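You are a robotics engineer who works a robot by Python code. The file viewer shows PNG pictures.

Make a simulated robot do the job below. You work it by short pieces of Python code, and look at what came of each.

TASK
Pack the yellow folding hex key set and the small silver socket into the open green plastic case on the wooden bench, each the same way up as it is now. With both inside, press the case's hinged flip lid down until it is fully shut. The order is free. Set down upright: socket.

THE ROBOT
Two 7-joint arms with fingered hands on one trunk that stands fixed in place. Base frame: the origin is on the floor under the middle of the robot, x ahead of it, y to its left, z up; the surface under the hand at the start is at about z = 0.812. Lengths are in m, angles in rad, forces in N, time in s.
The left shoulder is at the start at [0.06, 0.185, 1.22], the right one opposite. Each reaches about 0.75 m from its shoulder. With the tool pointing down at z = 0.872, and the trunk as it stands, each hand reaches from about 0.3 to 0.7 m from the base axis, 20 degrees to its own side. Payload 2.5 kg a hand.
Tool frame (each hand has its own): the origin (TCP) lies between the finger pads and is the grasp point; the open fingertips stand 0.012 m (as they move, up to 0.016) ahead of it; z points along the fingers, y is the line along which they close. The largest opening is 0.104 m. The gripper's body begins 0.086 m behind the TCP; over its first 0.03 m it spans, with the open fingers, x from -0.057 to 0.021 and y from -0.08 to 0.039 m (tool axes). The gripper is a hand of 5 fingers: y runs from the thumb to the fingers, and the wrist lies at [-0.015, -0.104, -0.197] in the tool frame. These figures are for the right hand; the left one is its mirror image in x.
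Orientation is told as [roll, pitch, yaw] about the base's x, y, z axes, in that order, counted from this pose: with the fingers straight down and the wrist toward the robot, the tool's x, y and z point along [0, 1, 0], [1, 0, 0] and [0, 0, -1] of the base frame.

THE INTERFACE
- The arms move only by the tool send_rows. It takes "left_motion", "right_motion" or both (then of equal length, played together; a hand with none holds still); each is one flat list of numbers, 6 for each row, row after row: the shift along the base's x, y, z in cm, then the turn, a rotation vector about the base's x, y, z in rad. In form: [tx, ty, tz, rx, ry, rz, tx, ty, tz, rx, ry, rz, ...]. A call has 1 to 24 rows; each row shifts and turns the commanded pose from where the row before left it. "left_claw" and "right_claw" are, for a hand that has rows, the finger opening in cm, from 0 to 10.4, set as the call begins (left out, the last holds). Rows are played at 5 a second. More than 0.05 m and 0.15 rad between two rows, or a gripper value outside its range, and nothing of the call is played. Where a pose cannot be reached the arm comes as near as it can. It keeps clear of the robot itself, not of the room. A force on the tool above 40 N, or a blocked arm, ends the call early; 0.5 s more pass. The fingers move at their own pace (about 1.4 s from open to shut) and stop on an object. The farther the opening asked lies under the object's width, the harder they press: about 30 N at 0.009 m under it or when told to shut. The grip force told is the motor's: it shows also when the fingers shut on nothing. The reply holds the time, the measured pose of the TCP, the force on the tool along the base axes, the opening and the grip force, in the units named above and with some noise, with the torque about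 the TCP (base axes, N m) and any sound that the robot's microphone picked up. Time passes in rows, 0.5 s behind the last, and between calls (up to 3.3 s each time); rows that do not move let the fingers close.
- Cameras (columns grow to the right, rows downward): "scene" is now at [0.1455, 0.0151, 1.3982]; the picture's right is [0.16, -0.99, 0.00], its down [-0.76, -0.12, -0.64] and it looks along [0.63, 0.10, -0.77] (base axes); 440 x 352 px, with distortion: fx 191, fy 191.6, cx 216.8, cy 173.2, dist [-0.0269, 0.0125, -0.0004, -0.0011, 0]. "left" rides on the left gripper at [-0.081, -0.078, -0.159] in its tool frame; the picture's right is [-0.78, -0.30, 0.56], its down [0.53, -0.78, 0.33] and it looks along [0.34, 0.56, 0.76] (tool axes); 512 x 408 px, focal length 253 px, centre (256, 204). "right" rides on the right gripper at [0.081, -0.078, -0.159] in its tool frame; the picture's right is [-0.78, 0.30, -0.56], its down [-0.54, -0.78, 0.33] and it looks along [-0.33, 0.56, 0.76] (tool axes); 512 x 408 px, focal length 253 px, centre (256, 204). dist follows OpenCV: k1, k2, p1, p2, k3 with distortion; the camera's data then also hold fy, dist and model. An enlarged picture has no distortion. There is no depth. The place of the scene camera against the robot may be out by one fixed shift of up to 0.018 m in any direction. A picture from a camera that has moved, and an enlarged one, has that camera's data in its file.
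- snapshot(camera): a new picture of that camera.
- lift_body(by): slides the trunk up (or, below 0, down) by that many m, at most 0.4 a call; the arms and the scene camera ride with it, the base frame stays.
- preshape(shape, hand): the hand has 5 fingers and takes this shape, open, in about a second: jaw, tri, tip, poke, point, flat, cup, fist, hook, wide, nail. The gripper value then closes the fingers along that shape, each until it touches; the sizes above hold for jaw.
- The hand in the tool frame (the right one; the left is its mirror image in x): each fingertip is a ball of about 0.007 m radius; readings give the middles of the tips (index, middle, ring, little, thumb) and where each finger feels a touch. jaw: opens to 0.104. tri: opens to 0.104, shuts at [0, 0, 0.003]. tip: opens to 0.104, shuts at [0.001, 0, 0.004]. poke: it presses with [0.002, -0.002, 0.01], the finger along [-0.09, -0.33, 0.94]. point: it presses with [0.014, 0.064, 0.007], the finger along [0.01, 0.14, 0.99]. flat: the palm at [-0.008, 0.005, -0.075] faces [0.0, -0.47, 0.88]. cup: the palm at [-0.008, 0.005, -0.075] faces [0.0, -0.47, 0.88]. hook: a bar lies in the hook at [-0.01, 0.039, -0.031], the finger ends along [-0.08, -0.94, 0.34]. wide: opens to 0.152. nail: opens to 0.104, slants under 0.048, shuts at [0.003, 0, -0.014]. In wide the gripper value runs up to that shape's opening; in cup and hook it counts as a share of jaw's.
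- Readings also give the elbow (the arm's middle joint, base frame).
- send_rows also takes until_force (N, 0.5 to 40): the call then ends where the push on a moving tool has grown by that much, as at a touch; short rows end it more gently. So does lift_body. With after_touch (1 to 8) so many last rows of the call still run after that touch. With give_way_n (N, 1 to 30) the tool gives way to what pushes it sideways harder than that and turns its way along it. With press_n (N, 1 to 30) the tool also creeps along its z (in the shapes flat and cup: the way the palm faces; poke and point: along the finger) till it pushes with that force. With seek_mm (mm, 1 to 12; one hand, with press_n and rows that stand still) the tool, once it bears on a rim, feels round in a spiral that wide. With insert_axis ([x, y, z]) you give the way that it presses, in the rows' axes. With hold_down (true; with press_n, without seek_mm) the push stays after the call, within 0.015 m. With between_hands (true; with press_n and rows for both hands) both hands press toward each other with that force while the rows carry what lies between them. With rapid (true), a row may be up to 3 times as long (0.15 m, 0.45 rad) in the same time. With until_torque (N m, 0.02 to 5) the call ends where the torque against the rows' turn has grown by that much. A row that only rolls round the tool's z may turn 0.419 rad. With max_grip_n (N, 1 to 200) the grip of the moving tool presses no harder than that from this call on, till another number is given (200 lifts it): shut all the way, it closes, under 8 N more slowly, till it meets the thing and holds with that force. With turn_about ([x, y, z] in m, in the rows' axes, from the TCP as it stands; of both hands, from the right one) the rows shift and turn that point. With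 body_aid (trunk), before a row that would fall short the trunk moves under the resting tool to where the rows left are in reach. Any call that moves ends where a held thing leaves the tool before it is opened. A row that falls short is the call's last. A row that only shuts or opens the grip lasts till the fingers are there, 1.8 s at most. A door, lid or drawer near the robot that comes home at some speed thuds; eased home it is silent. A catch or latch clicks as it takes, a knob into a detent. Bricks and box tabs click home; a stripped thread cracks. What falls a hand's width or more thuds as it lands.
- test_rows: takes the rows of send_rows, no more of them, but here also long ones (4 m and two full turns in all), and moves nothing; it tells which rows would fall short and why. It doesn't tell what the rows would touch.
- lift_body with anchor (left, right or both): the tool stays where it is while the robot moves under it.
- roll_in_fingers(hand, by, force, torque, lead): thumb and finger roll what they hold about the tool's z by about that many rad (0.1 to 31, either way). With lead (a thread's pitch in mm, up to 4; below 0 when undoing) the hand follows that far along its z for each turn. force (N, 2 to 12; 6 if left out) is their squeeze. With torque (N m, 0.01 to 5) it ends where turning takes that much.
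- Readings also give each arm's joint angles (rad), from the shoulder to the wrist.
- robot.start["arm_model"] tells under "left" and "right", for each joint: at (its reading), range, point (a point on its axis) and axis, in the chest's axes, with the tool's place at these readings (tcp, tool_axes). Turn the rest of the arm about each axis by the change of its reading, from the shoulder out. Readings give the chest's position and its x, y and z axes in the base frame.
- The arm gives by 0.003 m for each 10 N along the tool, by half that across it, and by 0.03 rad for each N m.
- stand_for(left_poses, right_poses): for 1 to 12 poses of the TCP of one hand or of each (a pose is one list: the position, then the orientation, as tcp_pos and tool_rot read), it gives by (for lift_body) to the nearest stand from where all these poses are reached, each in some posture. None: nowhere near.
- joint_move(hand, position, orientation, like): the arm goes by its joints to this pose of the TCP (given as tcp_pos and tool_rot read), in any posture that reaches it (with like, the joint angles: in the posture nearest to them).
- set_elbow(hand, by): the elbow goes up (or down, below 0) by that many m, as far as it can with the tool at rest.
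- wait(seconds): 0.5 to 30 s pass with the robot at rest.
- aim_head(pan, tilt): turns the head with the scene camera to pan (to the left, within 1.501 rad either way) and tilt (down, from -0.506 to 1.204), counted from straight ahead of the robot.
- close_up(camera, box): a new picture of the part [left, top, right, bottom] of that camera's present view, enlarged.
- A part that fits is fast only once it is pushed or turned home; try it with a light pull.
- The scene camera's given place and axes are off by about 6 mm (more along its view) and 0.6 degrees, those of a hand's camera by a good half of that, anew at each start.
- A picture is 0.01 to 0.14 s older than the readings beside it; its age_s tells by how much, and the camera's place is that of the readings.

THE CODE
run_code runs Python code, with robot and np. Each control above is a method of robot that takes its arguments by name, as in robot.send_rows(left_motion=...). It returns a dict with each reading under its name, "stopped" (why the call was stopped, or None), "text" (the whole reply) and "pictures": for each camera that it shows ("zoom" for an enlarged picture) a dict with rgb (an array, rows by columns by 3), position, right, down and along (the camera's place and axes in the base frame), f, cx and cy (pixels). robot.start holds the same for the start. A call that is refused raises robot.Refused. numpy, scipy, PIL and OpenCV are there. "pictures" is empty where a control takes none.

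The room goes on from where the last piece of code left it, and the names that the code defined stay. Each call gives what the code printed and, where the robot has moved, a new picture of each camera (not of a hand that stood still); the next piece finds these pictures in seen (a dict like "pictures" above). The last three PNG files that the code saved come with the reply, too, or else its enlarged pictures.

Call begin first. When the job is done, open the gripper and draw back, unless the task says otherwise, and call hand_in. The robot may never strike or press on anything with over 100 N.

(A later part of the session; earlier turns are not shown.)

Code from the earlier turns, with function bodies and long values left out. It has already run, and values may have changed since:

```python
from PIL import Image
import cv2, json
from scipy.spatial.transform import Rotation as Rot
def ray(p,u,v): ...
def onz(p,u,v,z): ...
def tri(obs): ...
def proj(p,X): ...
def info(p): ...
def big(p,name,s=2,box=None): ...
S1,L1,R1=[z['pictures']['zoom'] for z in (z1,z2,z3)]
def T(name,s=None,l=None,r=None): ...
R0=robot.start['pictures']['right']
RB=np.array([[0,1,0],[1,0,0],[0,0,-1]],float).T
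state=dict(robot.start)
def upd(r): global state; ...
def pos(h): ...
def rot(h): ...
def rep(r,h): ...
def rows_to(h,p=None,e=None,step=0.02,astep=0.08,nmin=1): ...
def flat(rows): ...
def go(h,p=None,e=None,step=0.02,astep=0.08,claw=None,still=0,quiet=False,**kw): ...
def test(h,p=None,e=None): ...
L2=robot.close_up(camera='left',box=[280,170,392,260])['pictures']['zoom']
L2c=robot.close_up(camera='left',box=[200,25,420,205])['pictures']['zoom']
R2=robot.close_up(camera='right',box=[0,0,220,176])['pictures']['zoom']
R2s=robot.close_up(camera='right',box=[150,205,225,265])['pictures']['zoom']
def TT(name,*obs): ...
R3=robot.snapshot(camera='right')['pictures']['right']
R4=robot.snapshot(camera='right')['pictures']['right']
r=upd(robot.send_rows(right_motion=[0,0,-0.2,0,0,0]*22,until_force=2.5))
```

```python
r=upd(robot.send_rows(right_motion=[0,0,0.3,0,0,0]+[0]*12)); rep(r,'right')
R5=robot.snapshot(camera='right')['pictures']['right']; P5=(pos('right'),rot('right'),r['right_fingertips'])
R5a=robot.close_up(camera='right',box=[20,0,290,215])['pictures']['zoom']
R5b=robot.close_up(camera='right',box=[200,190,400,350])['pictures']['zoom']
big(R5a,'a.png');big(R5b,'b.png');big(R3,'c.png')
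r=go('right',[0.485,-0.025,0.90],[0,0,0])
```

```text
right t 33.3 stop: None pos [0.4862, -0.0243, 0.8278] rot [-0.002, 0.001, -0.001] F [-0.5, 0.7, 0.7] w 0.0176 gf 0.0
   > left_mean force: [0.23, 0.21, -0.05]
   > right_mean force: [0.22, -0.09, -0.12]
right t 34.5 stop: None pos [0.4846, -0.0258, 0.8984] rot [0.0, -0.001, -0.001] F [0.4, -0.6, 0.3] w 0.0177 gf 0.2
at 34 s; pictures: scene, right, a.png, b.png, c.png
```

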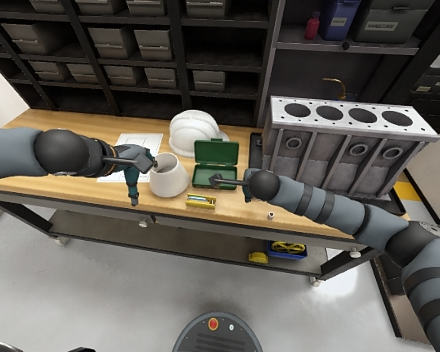

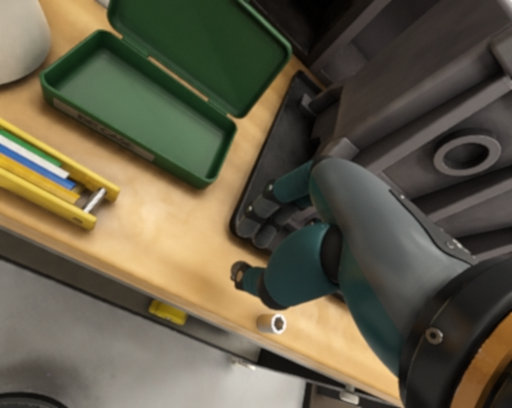

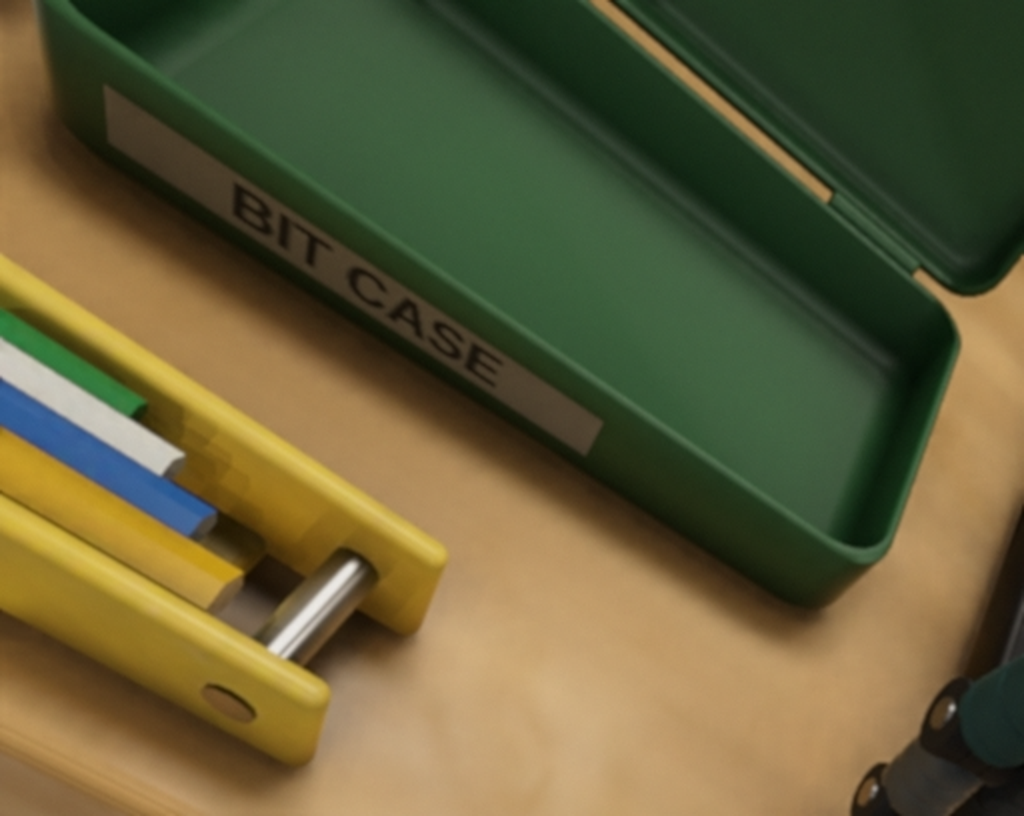

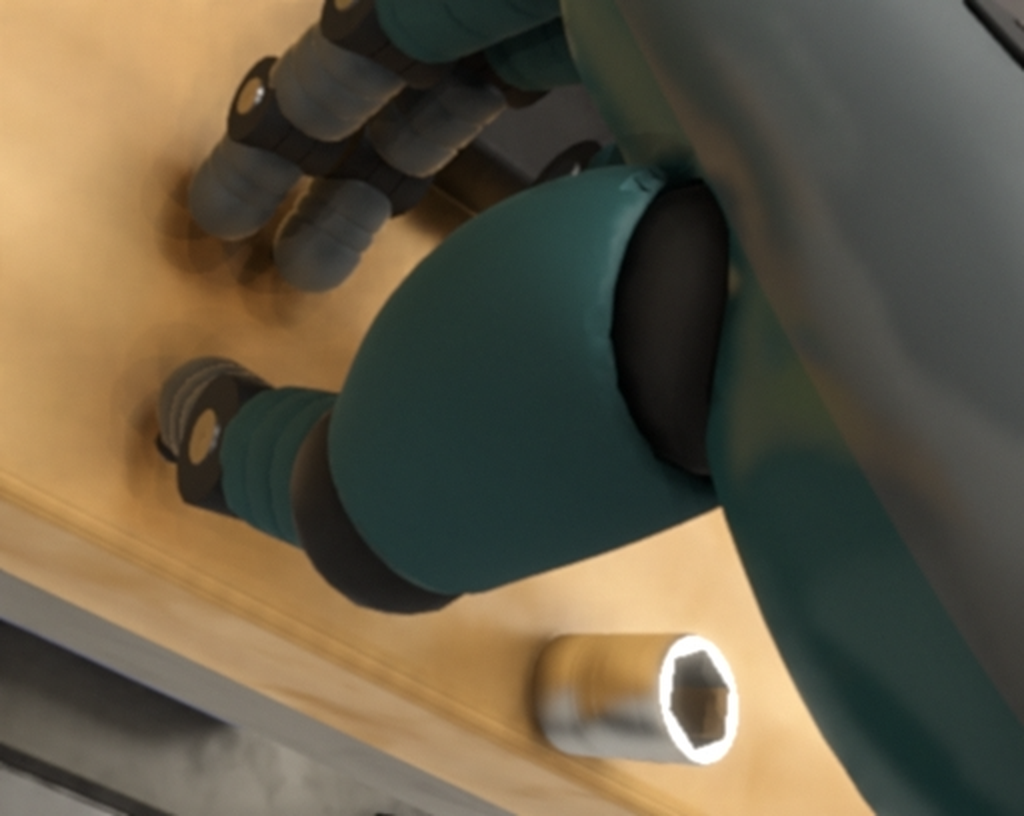

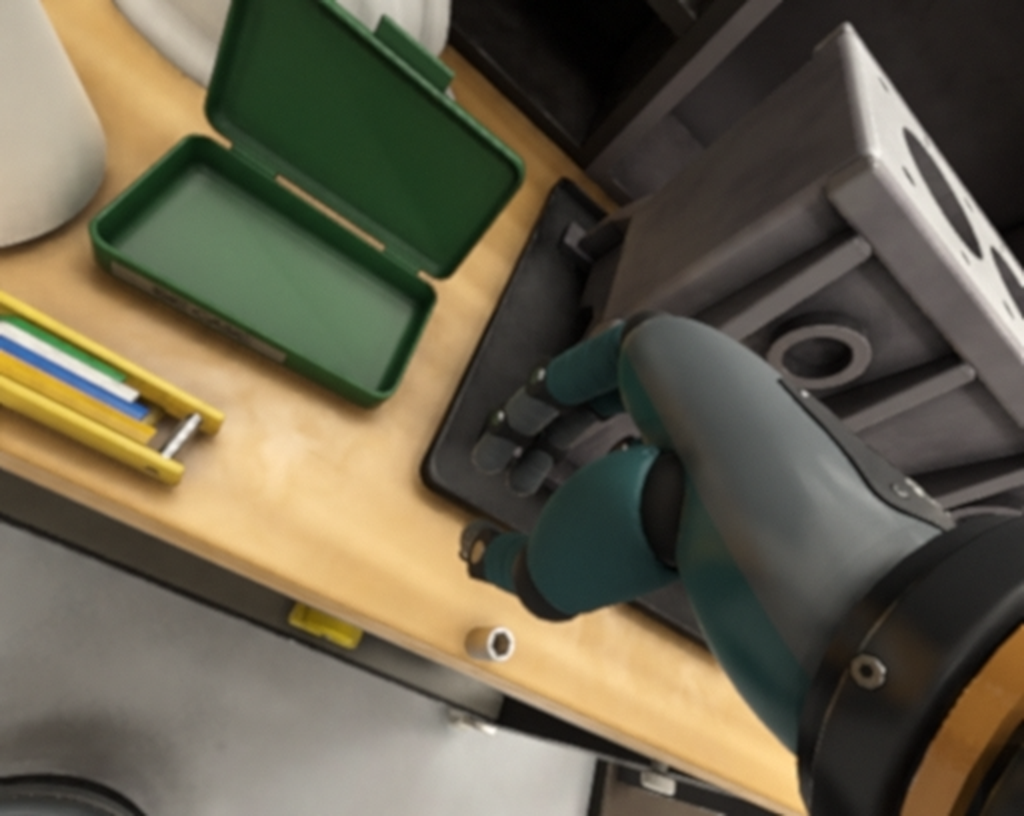

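```python
from scipy.optimize import least_squares
S0=robot.start['pictures']['scene']
cam={id(p):c for c,ps in (('l',(L1,L2,L2c)),('r',(R0,R1,R2,R2s,R3,R4,R5,R5a,R5b)),('s',(S1,))) for p in ps}
OBS={
'hexBRt':[(L2,716,150),(R2,243,547),(L1,700,556),(R5a,440,553),(R3,220,417),(S1,416,538)],
'hexFRt':[(L2,836,320),(R2,139,629),(L1,748,613),(R5a,321,690),(R3,180,468),(S1,407,583)],
'hexFRb':[(L2,884,386),(R2,153,692),(L1,760,642),(R5a,305,762),(S1,406,608)],
'hexBRb':[(L2,769,222),(R2,250,611),(R5a,413,631)],
'hexBLt':[(L2,122,511),(L1,474,691),(S1,249,518)],
'hexFLt':[(L2,199,683),(L1,508,750),(S1,236,562)],
'hexFLb':[(L2,273,730),(L1,528,771),(S1,241,588)],
'pinR':[(L2,796,410),(R2,82,640),(L1,730,646),(R5a,229,703),(S1,387,597)],
'pinL':[(L2,301,687),(L1,544,752),(S1,254,579)],
'labRt':[(L2c,671,611),(R2,409,463),(L1,648,468),(R5a,603,421),(S1,436,479)],
'labRb':[(L2c,678,626),(R2,406,489),(L1,652,480),(R5a,585,456)],
'labLt':[(L2c,437,781),(R2,10,224),(L1,468,598),(R5a,104,85),(L2,127,248)],
'labLb':[(R5a,108,142),(L2,156,271),(R2,16,257)],
'gapL':[(L2c,377,523),(R2,412,108),(L1,409,405),(R1,172,386),(R3,277,178),(S1,364,347)],
'gapR':[(L2c,542,385),(R2,657,285),(L1,541,300),(R1,354,486),(R5a,831,197),(R3,384,248),(S1,469,354)],
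'gapRR':[(L2c,610,327),(R2,742,346),(L1,595,257),(R1,417,522),(R5a,916,271)],
'gapLL':[(L2c,319,575),(R2,301,32),(L1,362,443),(R1,93,341)],
'tabL':[(L2c,209,248),(L1,308,202),(R1,267,166),(R3,384,16),(S1,385,196)],
'tabR':[(L2c,312,146),(L1,389,129),(R1,392,246),(R3,454,74),(S1,452,199)],
'sock':[(R2s,525,408),(R5b,699,699),(R3,501,644),(S1,737,637),(R0,285,636)],
}
def toolR(rr): return rr.as_matrix()@RB
FIX=[(R5b,233,195,P5[0]+toolR(P5[1])@np.array([0.0079,0.0160,0.0038])),(R5b,320,248,P5[0]+toolR(P5[1])@np.array([-0.0089,0.016,0.0037])),(R5b,203,402,P5[0]+toolR(P5[1])@np.array([-0.0003,-0.0164,0.0036]))]
def corr(p,c):
    M=np.array([p['right'],p['down'],p['along']]).T
    M2=M@Rot.from_rotvec(c[3:]).as_matrix()
    q=dict(p); q['position']=np.array(p['position'])+M@c[:3]; q['right'],q['down'],q['along']=M2.T
    return q
def fit():
    names=list(OBS)
    X0=np.concatenate([np.zeros(18)]+[tri([(p,u/2,v/2) for p,u,v in OBS[n]])[0] for n in names])
    def res(x):
        C={'l':x[:6],'r':x[6:12],'s':x[12:18]};out=[]
        for k,(st,sr) in {'l':(0.003,0.005),'r':(0.003,0.005),'s':(0.01,0.01)}.items():
            out+=list(C[k][:3]/st)+list(C[k][3:]/sr)
        Q={}
        def cq(p):
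            if id(p) not in Q: Q[id(p)]=corr(p,C[cam[id(p)]])
            return Q[id(p)]
        for i,n in enumerate(names):
            X=x[18+3*i:21+3*i]
            for p,u,v in OBS[n]:
                out+=list((proj(cq(p),X)-[u/2,v/2])/(p['f']*0.003))
            if n in('hexFRb','hexBRb','hexFLb'): out.append((X[2]-0.8125)/0.001)
        for p,u,v,X in FIX: out+=list((proj(cq(p),X)-[u/2,v/2])/(p['f']*0.005))
        return np.array(out)
    s=least_squares(res,X0,x_scale=0.01)
    print('rms',np.sqrt(np.mean(s.fun**2)),'fix',np.round(s.fun[-6:],2))
    C={'l':s.x[:6],'r':s.x[6:12],'s':s.x[12:18]}
    for k in C: print(k,np.round(C[k],4))
    PT={n:s.x[18+3*i:21+3*i] for i,n in enumerate(names)}
    for n in PT: print(n,np.round(PT[n],4))
    return C,PT
C,PT=fit()
for p,u,v,X in FIX: print(proj(p,X)*2,u,v)
```

```text
rms 0.4731666179910482 fix [ 0.21 -0.36 -0.39 -0.36  0.72  0.74]
l [-0.0005 -0.0013  0.002  -0.0091 -0.007  -0.0002]
r [ 0.0055  0.0024 -0.0016  0.0068 -0.0049 -0.0036]
s [-0.0027 -0.0037 -0.0109  0.0028 -0.0021  0.005 ]
hexBRt [0.5002 0.0793 0.8392]
hexFRt [0.4696 0.0792 0.8389]
hexFRb [0.4683 0.0784 0.8124]
hexBRb [0.4997 0.0786 0.8125]
hexBLt [0.4984 0.1803 0.8432]
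hexFLt [0.4684 0.1809 0.8413]
hexFLb [0.4674 0.1818 0.8125]
pinR [0.4658 0.0896 0.8264]
pinL [0.4642 0.1699 0.831 ]
labRt [0.5505 0.0735 0.8338]
labRb [0.5513 0.0739 0.8214]
labLt [0.5439 0.1637 0.8337]
labLb [0.5434 0.1636 0.823 ]
gapL [0.647  0.1387 0.8422]
gapR [0.6526 0.0652 0.8422]
gapRR [0.6544 0.037  0.8421]
gapLL [0.6441 0.1671 0.8426]
tabL [0.6804 0.1249 0.9499]
tabR [0.6857 0.0835 0.949 ]
sock [ 0.4618 -0.1123  0.8403]
[263.71695886 200.7938467 ] 233 195
[346.7205576  253.33631051] 320 248
[240.57605691 417.88534774] 203 402
at 34 s; pictures: none, as the robot has not moved
```

```python
def cc(p,k): return corr(p,C[k])
def ortho(p,z,x0,x1,y0,y1,s=4000,name=None,grid=0.01):
    xs=np.arange(x1,x0,-1/s); ys=np.arange(y1,y0,-1/s)
    Y,X=np.meshgrid(ys,xs)
    D=np.stack([X,Y,np.full_like(X,z)],-1)-np.array(p['position'])
    a=D@np.array(p['along'])
    u=p['cx']+p['f']*(D@np.array(p['right']))/a; v=p['cy']+p['f']*(D@np.array(p['down']))/a
    im=cv2.remap(np.asarray(p['rgb']).astype(np.uint8),(u-0.5).astype(np.float32),(v-0.5).astype(np.float32),cv2.INTER_CUBIC)
    im=(255*(im/255.)**0.7).astype(np.uint8); ov=im.copy()
    for x in np.arange(np.ceil(x0/grid)*grid,x1,grid):
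        j=int(round((x1-x)*s)); cv2.line(ov,(0,j),(im.shape[1],j),(255,255,255),1); cv2.putText(im,'%.2f'%x,(2,j-2),0,0.4,(255,0,0),1)
    for y in np.arange(np.ceil(y0/grid)*grid,y1,grid):
        i=int(round((y1-y)*s)); cv2.line(ov,(i,0),(i,im.shape[0]),(255,255,255),1); cv2.putText(im,'%.2f'%y,(i-14,12),0,0.35,(255,0,0),1)
    im=cv2.addWeighted(im,0.75,ov,0.25,0)
    if name: Image.fromarray(im).save(name)
    return im
ortho(cc(L2c,'l'),0.842,0.52,0.68,-0.01,0.22,name='a.png')
ortho(cc(R3,'r'),0.842,0.44,0.68,-0.01,0.22,name='b.png')
ortho(cc(L2,'l'),0.839,0.44,0.53,0.05,0.21,s=6000,name='c.png');
```

```text
at 34 s; pictures: a.png, b.png, c.png
```

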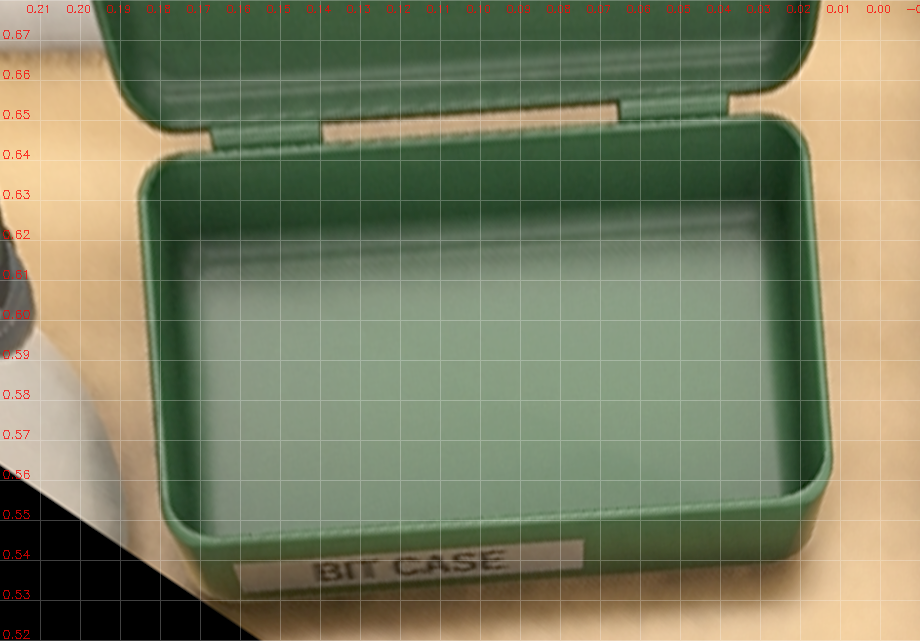

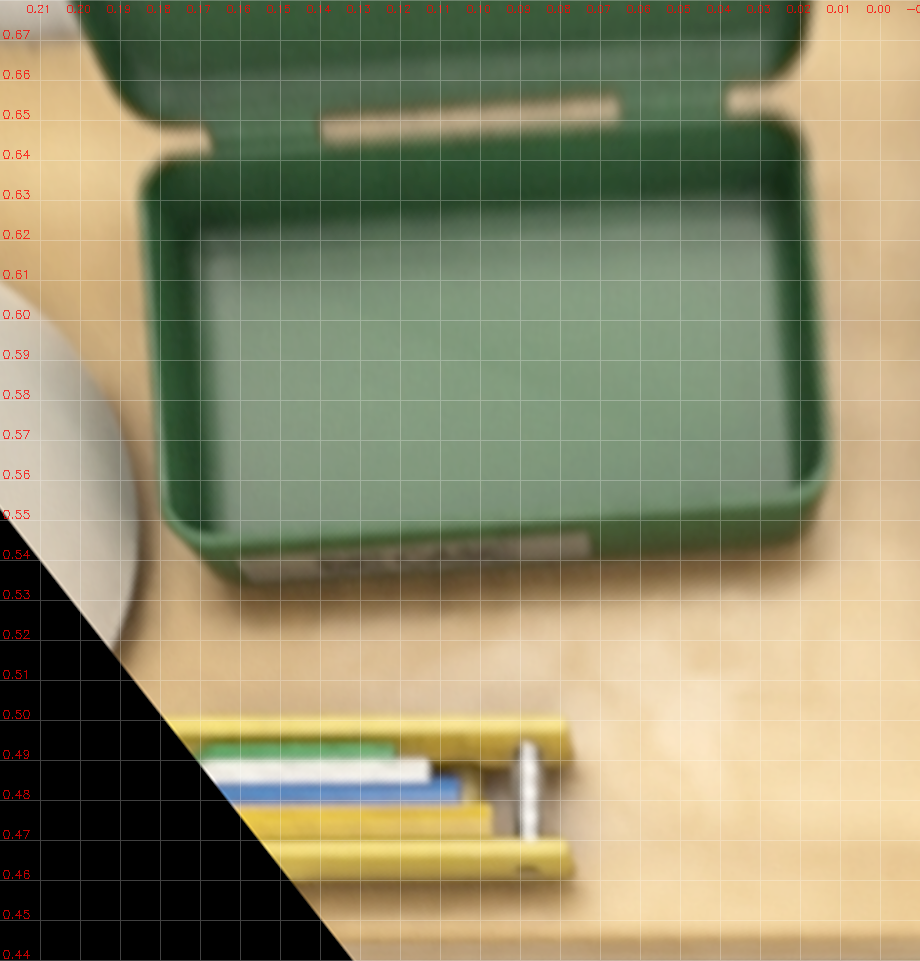

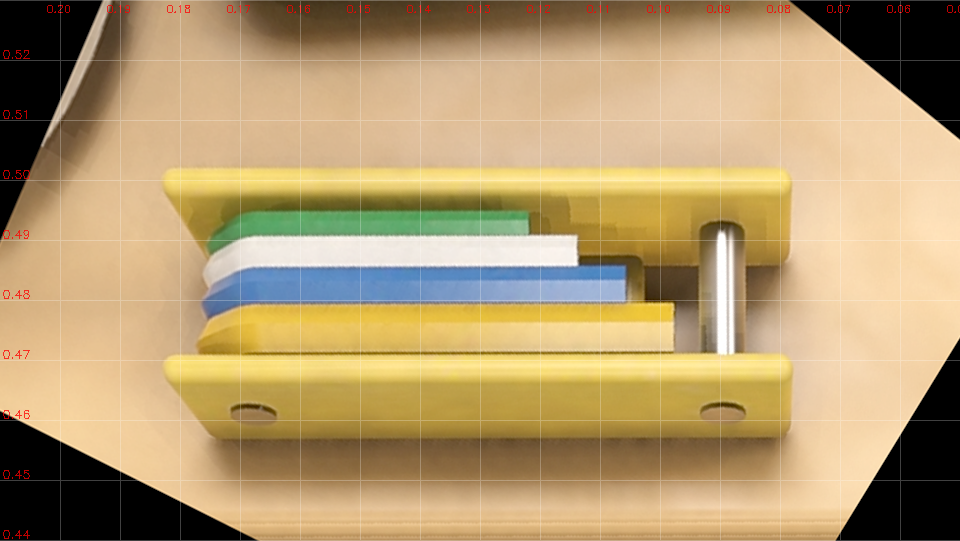

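```python
r=go('right',[0.43,-0.12,0.93],[0,0,0])
test('left',[0.484,0.1305,0.90],[0,0,0])
r=go('left',[0.47,0.135,0.99],[0,0,0],claw=5.4)
r=go('left',[0.484,0.1305,0.88],[0,0,0],still=2)
print(r['left_fingertips'])
A=robot.close_up(camera='left',box=[130,110,400,330])['pictures']['zoom']
B=robot.close_up(camera='right',box=[0,0,200,200])['pictures']['zoom']
big(A,'a.png');big(B,'b.png')
ortho(cc(A,'l'),0.839,0.44,0.56,0.05,0.21,s=6000,name='c.png');
```

```text
right t 36.2 stop: None pos [0.4302, -0.1195, 0.9322] rot [0.0, 0.001, -0.001] F [0.1, 0.2, 0.2] w 0.0177 gf 0.0
left hand would fall short: row 5 (row 5: joint 1, 2 at its end (1 is at the shoulder); short by 0.03 m and 0.0 rad; another posture of the arm reaches the last pose; with body_aid the robot looks for a place from which the rows are in reach)
left fingertips at the last pose, as now bent (base frame): [[0.543, 0.124, 0.897], [0.544, 0.141, 0.896], [0.545, 0.158, 0.9], [0.542, 0.173, 0.919], [0.426, 0.13, 0.897]]
left t 38.1 stop: None pos [0.4703, 0.1336, 0.99] rot [0.006, 0.004, 0.0] F [0.7, 0.0, -0.7] w 0.0537 gf 0.0
left t 39.2 stop: None pos [0.4771, 0.1333, 0.9356] rot [-0.003, -0.001, -0.001] F [0.2, -0.2, -0.4] w 0.0537 gf 0.1
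   > left hand out of reach, approached as far as the arm can: row 4 (row 4: joint 1, 2 at its end (1 is at the shoulder); short by 0.02 m and 0.0 rad)
[[-0.0054, 0.0337, 0.0034], [0.0105, 0.0334, 0.0033], [0.0277, 0.0351, 0.0], [0.0431, 0.0361, -0.0115], [-0.0004, -0.0361, 0.003]]
at 39 s; pictures: scene, right, left, a.png, b.png, c.png
```

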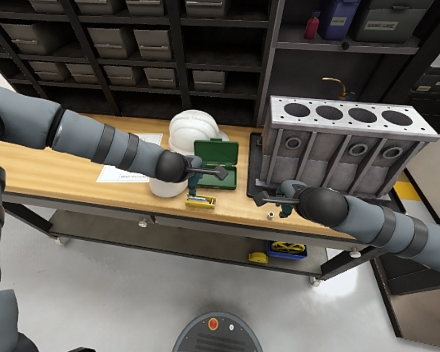

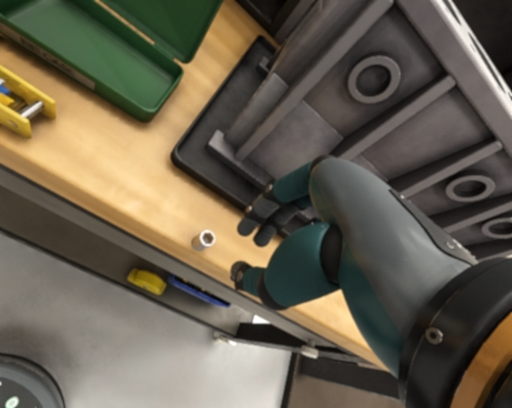

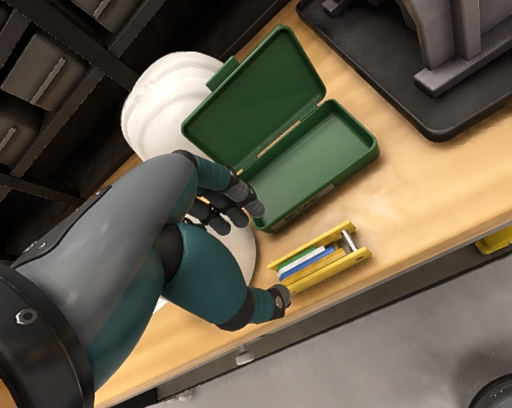

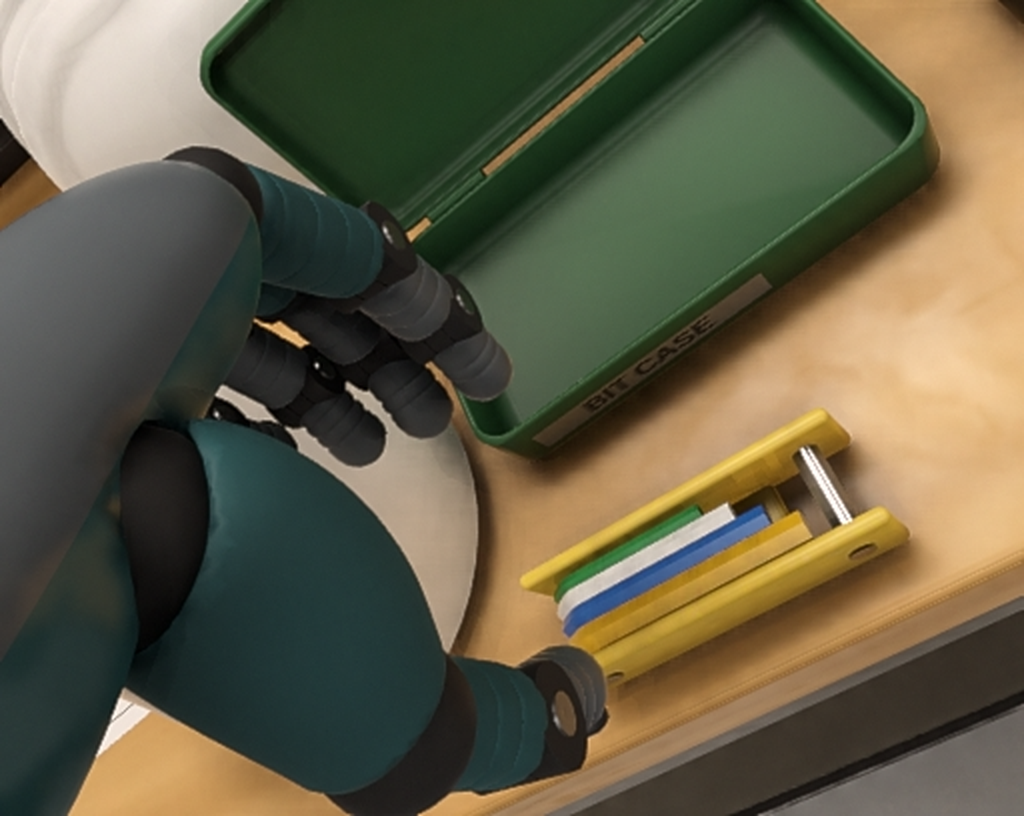

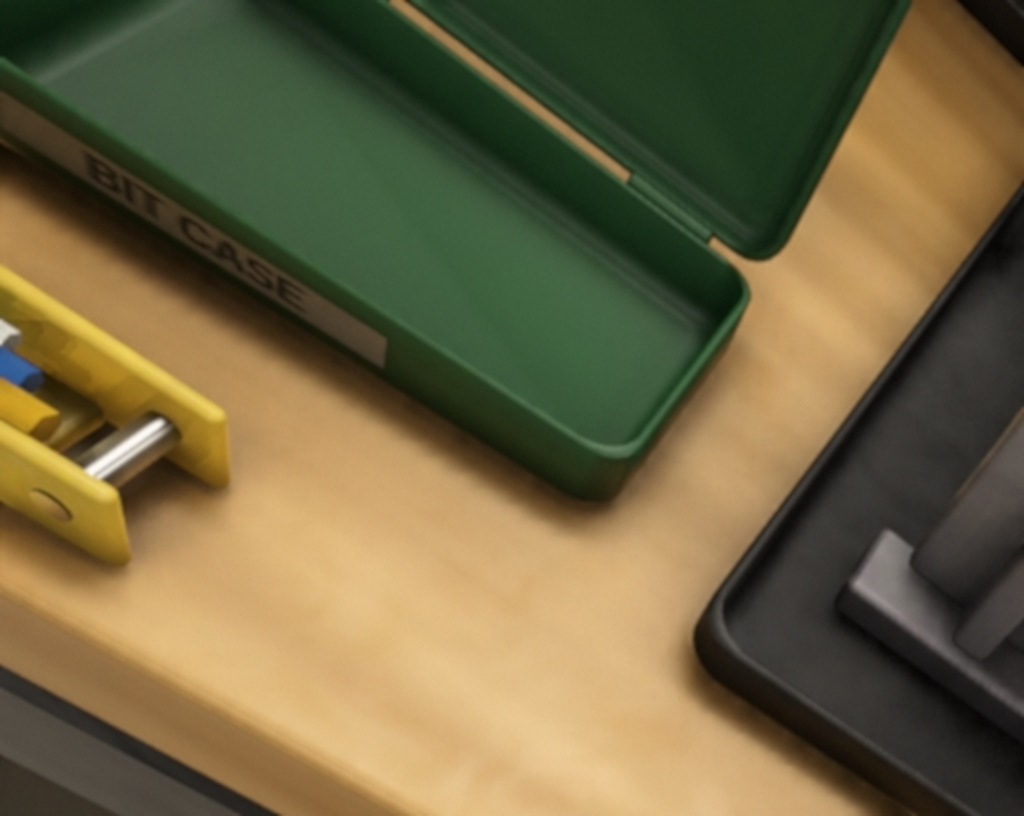

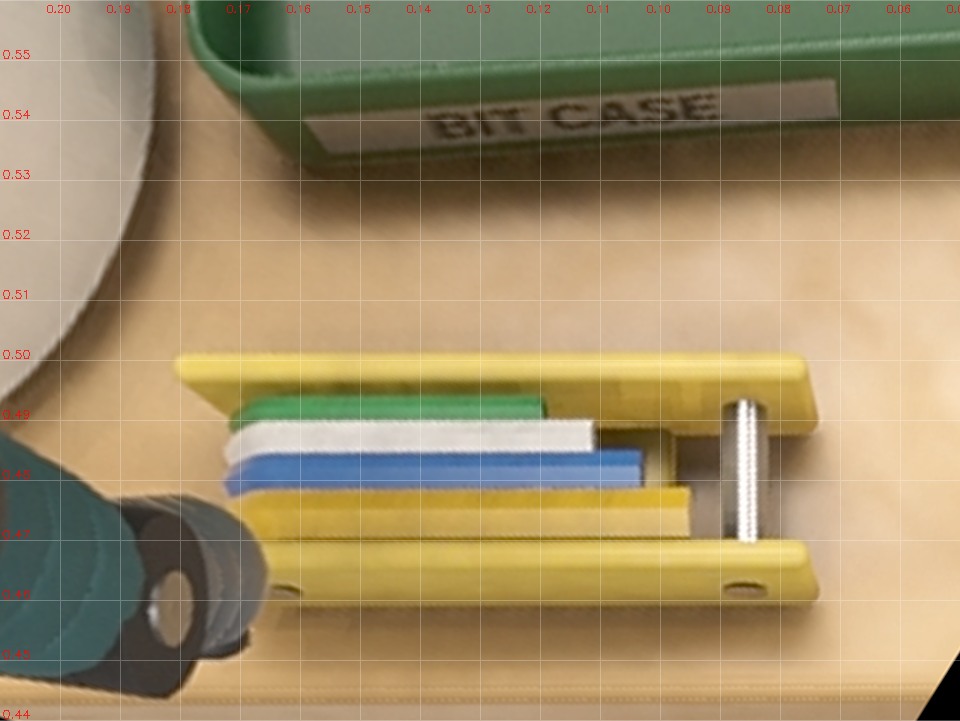

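```python
print(state['left_joint angles'],state['left_elbow'],state['right_joint angles'])
r=go('left',[0.45,0.15,1.02],[0,0,0])
r=go('left',[0.40,0.22,1.06],[0,0,0])
print(state['left_joint angles'],state['left_elbow'])
r=upd(robot.set_elbow(hand='left',by=-0.2)); print(r['text'])
```

```text
[-1.155, 2.555, 0.691, 1.981, 0.798, -0.812, 1.81] [0.2767, 0.3251, 1.3002] [1.077, 0.85, -1.381, 2.168, -2.567, 1.414, -1.824]
left t 40.7 stop: None pos [0.4509, 0.1498, 1.0211] rot [-0.003, -0.001, -0.001] F [0.5, 0.5, 0.2] w 0.0537 gf 0.0
left t 42.1 stop: None pos [0.3997, 0.2203, 1.0598] rot [-0.005, -0.001, -0.001] F [0.3, 1.3, 0.0] w 0.0537 gf 0.1
[-0.476, 2.007, 0.511, 2.347, 1.218, -0.981, 1.222] [0.1314, 0.4241, 1.321]
t: 43.5
left_tcp_pos: [0.4003, 0.221, 1.0598]
left_tool_rot: [-0.003, -0.001, 0.001]
left_wrist_force: [0.9, 0.0, 0.2]
left_ft_torque: [-0.02, 0.0, -0.02]
left_width: 0.0537
left_finger_force: 0.0
left_shape: jaw
left_fingertips: [[-0.0054, 0.0337, 0.0034], [0.0105, 0.0334, 0.0033], [0.0277, 0.0351, 0.0], [0.0431, 0.0361, -0.0115], [-0.0004, -0.0361, 0.003]]
left_joint angles: [-1.052, 1.829, 1.196, 2.347, 1.182, -1.243, 1.108]
left_elbow: [0.1378, 0.4383, 1.2545]
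left hand out of reach, approached as far as the arm can: row 1
right_tcp_pos: [0.4302, -0.1198, 0.932]
right_tool_rot: [0.001, 0.0, 0.006]
right_wrist_force: [0.6, 0.2, 0.4]
right_ft_torque: [-0.01, 0.0, -0.02]
right_width: 0.0177
right_finger_force: 0.1
right_shape: tri
right_fingertips: [[0.0079, 0.0161, 0.0035], [-0.0089, 0.016, 0.0037], [-0.0246, -0.0073, -0.0551], [-0.037, -0.0071, -0.0618], [-0.0003, -0.0164, 0.0036]]
right_joint angles: [1.08, 0.852, -1.377, 2.166, -2.56, 1.414, -1.827]
right_elbow: [0.2303, -0.376, 1.1285]
trunk travel left (down, up): [-0.775, 0.075]
chest position: [0.0038, -0.0002, 1.2179]
chest axes: [[1.0, 0.0, -0.0031], [0.0, 1.0, -0.0006], [0.0031, 0.0006, 1.0]]
head pan, tilt: [0.155, 0.874]
at 44 s; pictures: scene, left
```

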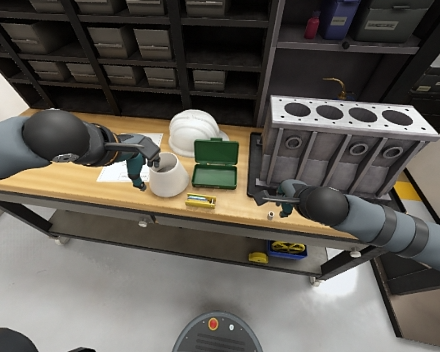

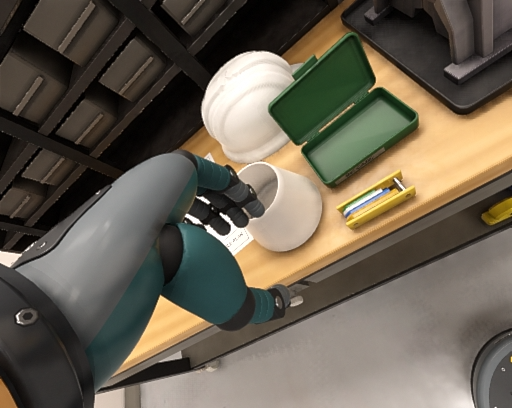

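```python
AM=robot.start['arm_model']
def fk(h,q):
    m=AM[h]; Rm=np.eye(3); t=np.zeros(3); pts=[]
    for i in range(7):
        p=np.array(m['point'][i]); a=np.array(m['axis'][i]); a=a/np.linalg.norm(a)
        pts.append(Rm@p+t)
        Ri=Rot.from_rotvec(a*(q[i]-m['at'][i])).as_matrix()
        t=t+Rm@(p-Ri@p); Rm=Rm@Ri
    cp=np.array(state['chest position']); ca=np.array(state['chest axes']).T
    return cp+ca@(Rm@np.array(m['tcp'])+t), ca@Rm@np.array(m['tool_axes']).T, [cp+ca@p for p in pts]
def ik(h,p,e,like):
    Rt=Rot.from_euler('xyz',e).as_matrix()@RB; lo,hi=np.array(AM[h]['range']).T
    def f(q):
        a,b,_=fk(h,q); return np.r_[(a-p)*100,Rot.from_matrix(b@Rt.T).as_rotvec()*20,(q-like)*0.05]
    s=least_squares(f,np.clip(like,lo+.01,hi-.01),bounds=(lo,hi)); return s.x,np.linalg.norm(s.fun[:6])
q0=np.array(state['left_joint angles']); print(fk('left',q0)[0])
like=np.array([1.08,0.85,-1.38,2.17,0.58,-1.41,1.31])
q1,err=ik('left',np.array([0.42,0.20,1.06]),[0,0,0],like); print(np.round(q1,2),err)
for s in np.linspace(0,1,9):
    a,b,pts=fk('left',q0+(q1-q0)*s); print(np.round(a,3),np.round(b[:,2],2),'elbow',np.round(pts[3],2))
for p,e in (([0.484,0.13,0.83],[0,0,0]),([0.596,0.118,0.83],[0,0,0.07])):
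    q,err=ik('left',np.array(p),e,like); print(np.round(q,2),err,np.round(fk('left',q)[2][3],2))
```

```text
[0.39655127 0.21919466 1.06229396]
[ 1.33  1.16 -1.12  2.26  1.08 -1.48  1.04] 0.00014895264029656118
[0.397 0.219 1.062] [ 0. -0. -1.] elbow [0.14 0.44 1.25]
[0.394 0.264 1.067] [ 0.01  0.03 -1.  ] elbow [0.11 0.45 1.25]
[0.389 0.293 1.066] [ 0.01  0.01 -1.  ] elbow [0.09 0.45 1.24]
[0.385 0.304 1.059] [ 0.01 -0.03 -1.  ] elbow [0.08 0.45 1.22]
[0.386 0.298 1.051] [ 0.01 -0.09 -1.  ] elbow [0.08 0.45 1.2 ]
[0.393 0.278 1.045] [-0.   -0.13 -0.99] elbow [0.1  0.45 1.18]
[0.402 0.25  1.045] [-0.01 -0.13 -0.99] elbow [0.12 0.44 1.17]
[0.411 0.221 1.05 ] [-0.01 -0.09 -1.  ] elbow [0.15 0.44 1.18]
[0.42 0.2  1.06] [ 0.  0. -1.] elbow [0.18 0.42 1.2 ]
[ 0.95  0.72 -1.46  1.71  0.43 -1.07  1.26] 0.0001041797073595778 [0.24 0.35 1.09]
[ 1.07  0.38 -1.4   1.05  0.63 -0.9   1.01] 0.00045243993452239166 [0.29 0.27 1.1 ]
at 44 s; pictures: none, as the robot has not moved
```

```python
r=upd(robot.joint_move(hand='left',position=[0.42,0.20,1.06],orientation=[0,0,0],like=[float(x) for x in q1])); rep(r,'left'); print(r['left_joint angles'],r['left_elbow'])
test('left',[0.484,0.129,0.83],[0,0,0])
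r=go('left',[0.475,0.132,0.98],[0,0,0])
r=go('left',[0.484,0.129,0.87],[0,0,0],still=2)
print(r['left_fingertips'],r['left_joint angles'],r['left_elbow'])
A=robot.close_up(camera='left',box=[150,140,400,340])['pictures']['zoom']
big(A,'a.png')
ortho(cc(A,'l'),0.839,0.44,0.56,0.05,0.21,s=6000,name='c.png');
for f in r['left_fingertips']: print(proj(cc(A,'l'),pos('left')+toolR(rot('left'))@np.array(f))*2)
```

```text
left t 48.5 stop: None pos [0.4192, 0.1995, 1.0597] rot [-0.005, 0.003, 0.004] F [1.2, 0.4, 0.5] w 0.0537 gf 0.1
[1.225, 1.152, -1.023, 2.281, 1.051, -1.513, 1.042] [0.1824, 0.4259, 1.1885]
every row is in reach
left fingertips at the last pose, as now bent (base frame): [[0.519, 0.123, 0.826], [0.519, 0.14, 0.827], [0.52, 0.156, 0.831], [0.522, 0.172, 0.843], [0.45, 0.129, 0.827]]
left t 50.8 stop: None pos [0.4761, 0.134, 0.9814] rot [0.001, -0.001, -0.003] F [0.8, -0.2, 0.8] w 0.0537 gf 0.0
left t 52.5 stop: None pos [0.4848, 0.128, 0.8671] rot [0.001, -0.001, -0.003] F [-0.7, -0.3, 0.4] w 0.0537 gf 0.1
   > left_mean force: [0.07, -0.15, -0.49]
   > right_mean force: [0.19, 0.09, -0.07]
[[-0.0054, 0.0337, 0.0034], [0.0105, 0.0334, 0.0033], [0.0277, 0.0351, 0.0], [0.0431, 0.0361, -0.0115], [-0.0004, -0.0361, 0.003]] [0.958, 0.747, -1.356, 1.827, 0.485, -1.189, 1.199] [0.2365, 0.3544, 1.0988]
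[428.89874773 286.51407998]
[370.53403624 327.28162214]
[298.58799063 357.6078103 ]
[208.29304915 376.40426819]
[524.91356153 630.85888297]
at 53 s; pictures: scene, left, a.png, c.png
```

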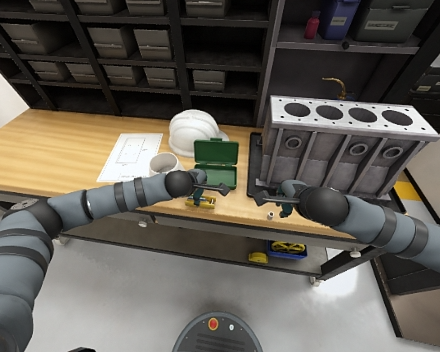

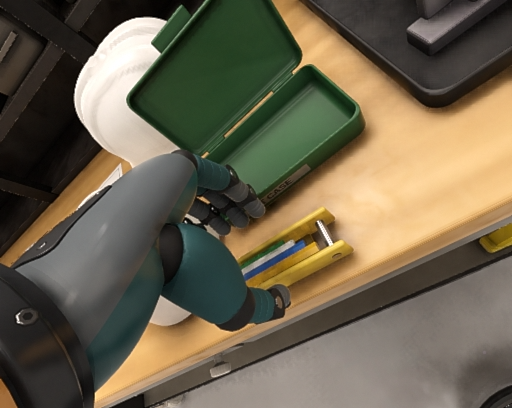

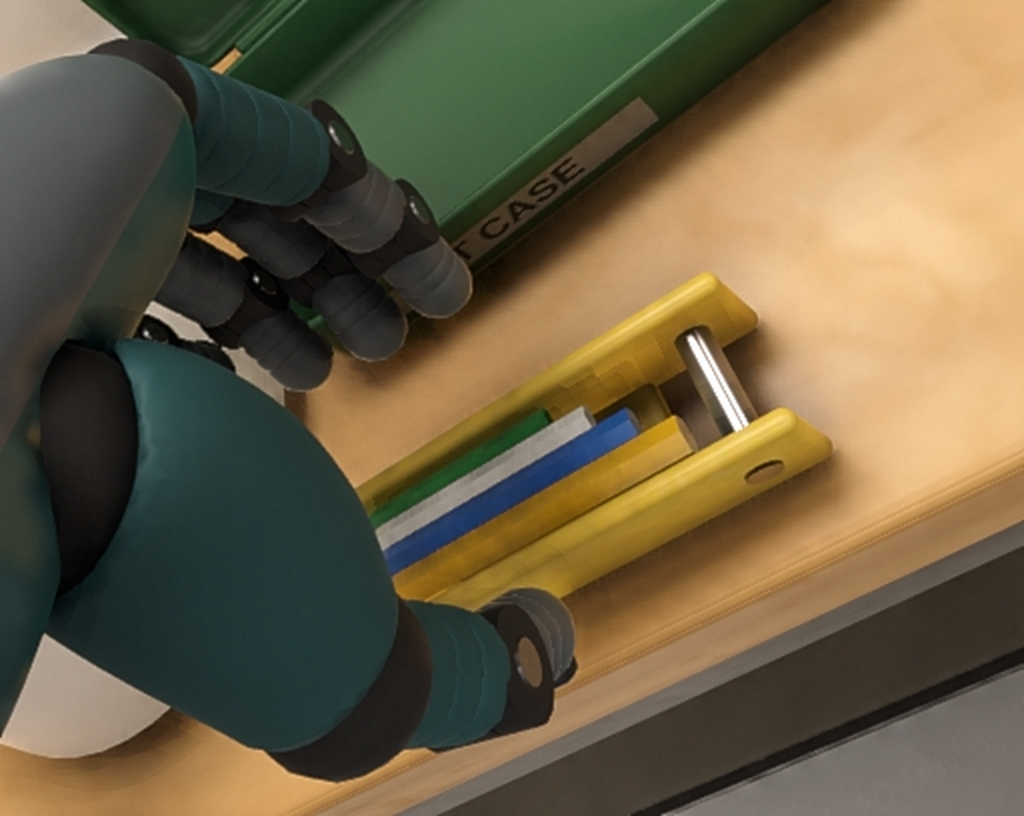

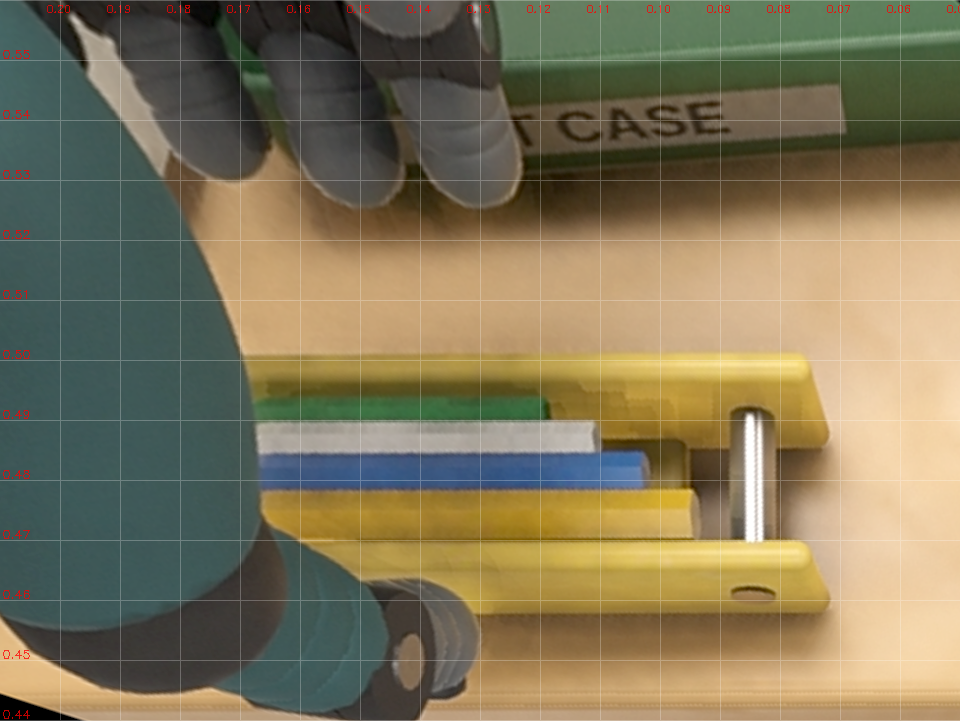

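```python
r=go('left',[0.4835,0.127,0.8315],[0,0,0],step=0.006,until_force=4,still=1)
if not r['stopped']:
    r=upd(robot.send_rows(left_motion=[0]*6*6,left_claw=2.2,max_grip_n=20)); print(r['text'])
```

```text
left t 54.4 stop: None pos [0.4816, 0.1257, 0.8333] rot [0.003, -0.001, 0.005] F [-0.1, -0.6, -0.5] w 0.0537 gf 0.0
t: 56.4
left_tcp_pos: [0.4815, 0.1265, 0.8335]
left_tool_rot: [0.003, -0.003, 0.005]
left_wrist_force: [0.9, 0.4, 1.1]
left_mean force: [0.17, -0.11, 0.39]
left_ft_torque: [0.0, -0.06, 0.01]
left_width: 0.0285
left_finger_force: 20.2
left_shape: jaw
left_fingertips: [[-0.0047, 0.0217, 0.0034], [0.011, 0.0219, 0.004], [0.0285, 0.0205, 0.0011], [0.0431, 0.0184, -0.0114], [-0.0008, -0.0232, 0.0031]]
left_touch: [[-0.0058, 0.0185, 0.0045], [0.0106, 0.0169, 0.0048], [0.027, 0.0161, 0.0017], -, [-0.0012, -0.0179, 0.0029]]
left_joint angles: [0.887, 0.712, -1.374, 1.747, 0.401, -1.122, 1.23]
left_elbow: [0.2331, 0.3473, 1.085]
right_tcp_pos: [0.4317, -0.1203, 0.9317]
right_tool_rot: [0.001, 0.0, 0.006]
right_wrist_force: [1.0, 0.4, 0.4]
right_mean force: [-0.17, 0.01, 0.09]
right_ft_torque: [-0.01, 0.02, -0.01]
right_width: 0.0177
right_finger_force: 0.0
right_shape: tri
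right_fingertips: [[0.0079, 0.0161, 0.0035], [-0.0089, 0.016, 0.0037], [-0.0246, -0.0073, -0.0551], [-0.037, -0.0071, -0.0618], [-0.0003, -0.0164, 0.0036]]
right_joint angles: [1.061, 0.85, -1.358, 2.169, -2.567, 1.419, -1.836]
right_elbow: [0.2312, -0.3734, 1.1293]
left joints allow a turn about the tool's z of: [0.698, -2.094]
trunk travel left (down, up): [-0.775, 0.075]
chest position: [0.003, -0.0004, 1.2176]
chest axes: [[1.0, 0.0, -0.0038], [0.0, 1.0, 0.0001], [0.0038, -0.0001, 1.0]]
head pan, tilt: [0.155, 0.874]
at 56 s; pictures: scene, left
```

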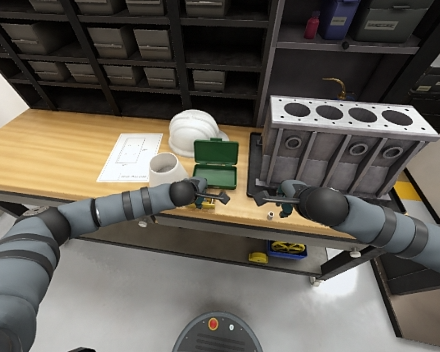

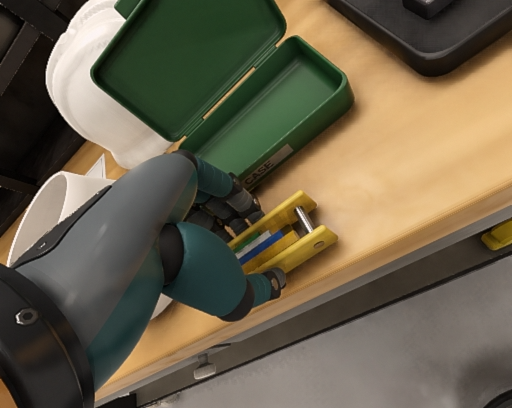

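```python
A0=robot.close_up(camera='left',box=[180,160,360,304])['pictures']['zoom']
r=upd(robot.send_rows(left_motion=[0,0,0.5,0,0,0]*10+[0]*18)); rep(r,'left'); print(r['left_touch'],r['left_ft_torque'])
A=robot.close_up(camera='left',box=[180,160,360,304])['pictures']['zoom']
big(A0,'a.png');big(A,'b.png')
ortho(cc(A,'l'),pos('left')[2]+0.0055,0.44,0.56,0.05,0.21,s=6000,name='c.png');
```

```text
left t 59.2 stop: None pos [0.4835, 0.1276, 0.8835] rot [0.003, -0.001, 0.005] F [0.0, 0.0, -2.3] w 0.0282 gf 19.2
   > left_mean force: [-0.13, 0.05, -1.9]
   > left_touch: [[-0.0061, 0.0181, 0.0032], [0.0113, 0.0171, 0.004], [0.0285, 0.0167, 0.0004], -, [0.0009, -0.0183, 0.0032]]
   > right_mean force: [0.23, 0.15, 0.2]
[[-0.0061, 0.0181, 0.0032], [0.0113, 0.0171, 0.004], [0.0285, 0.0167, 0.0004], None, [0.0009, -0.0183, 0.0032]] [0.0, 0.0, 0.01]
at 59 s; pictures: scene, left, a.png, b.png, c.png
```

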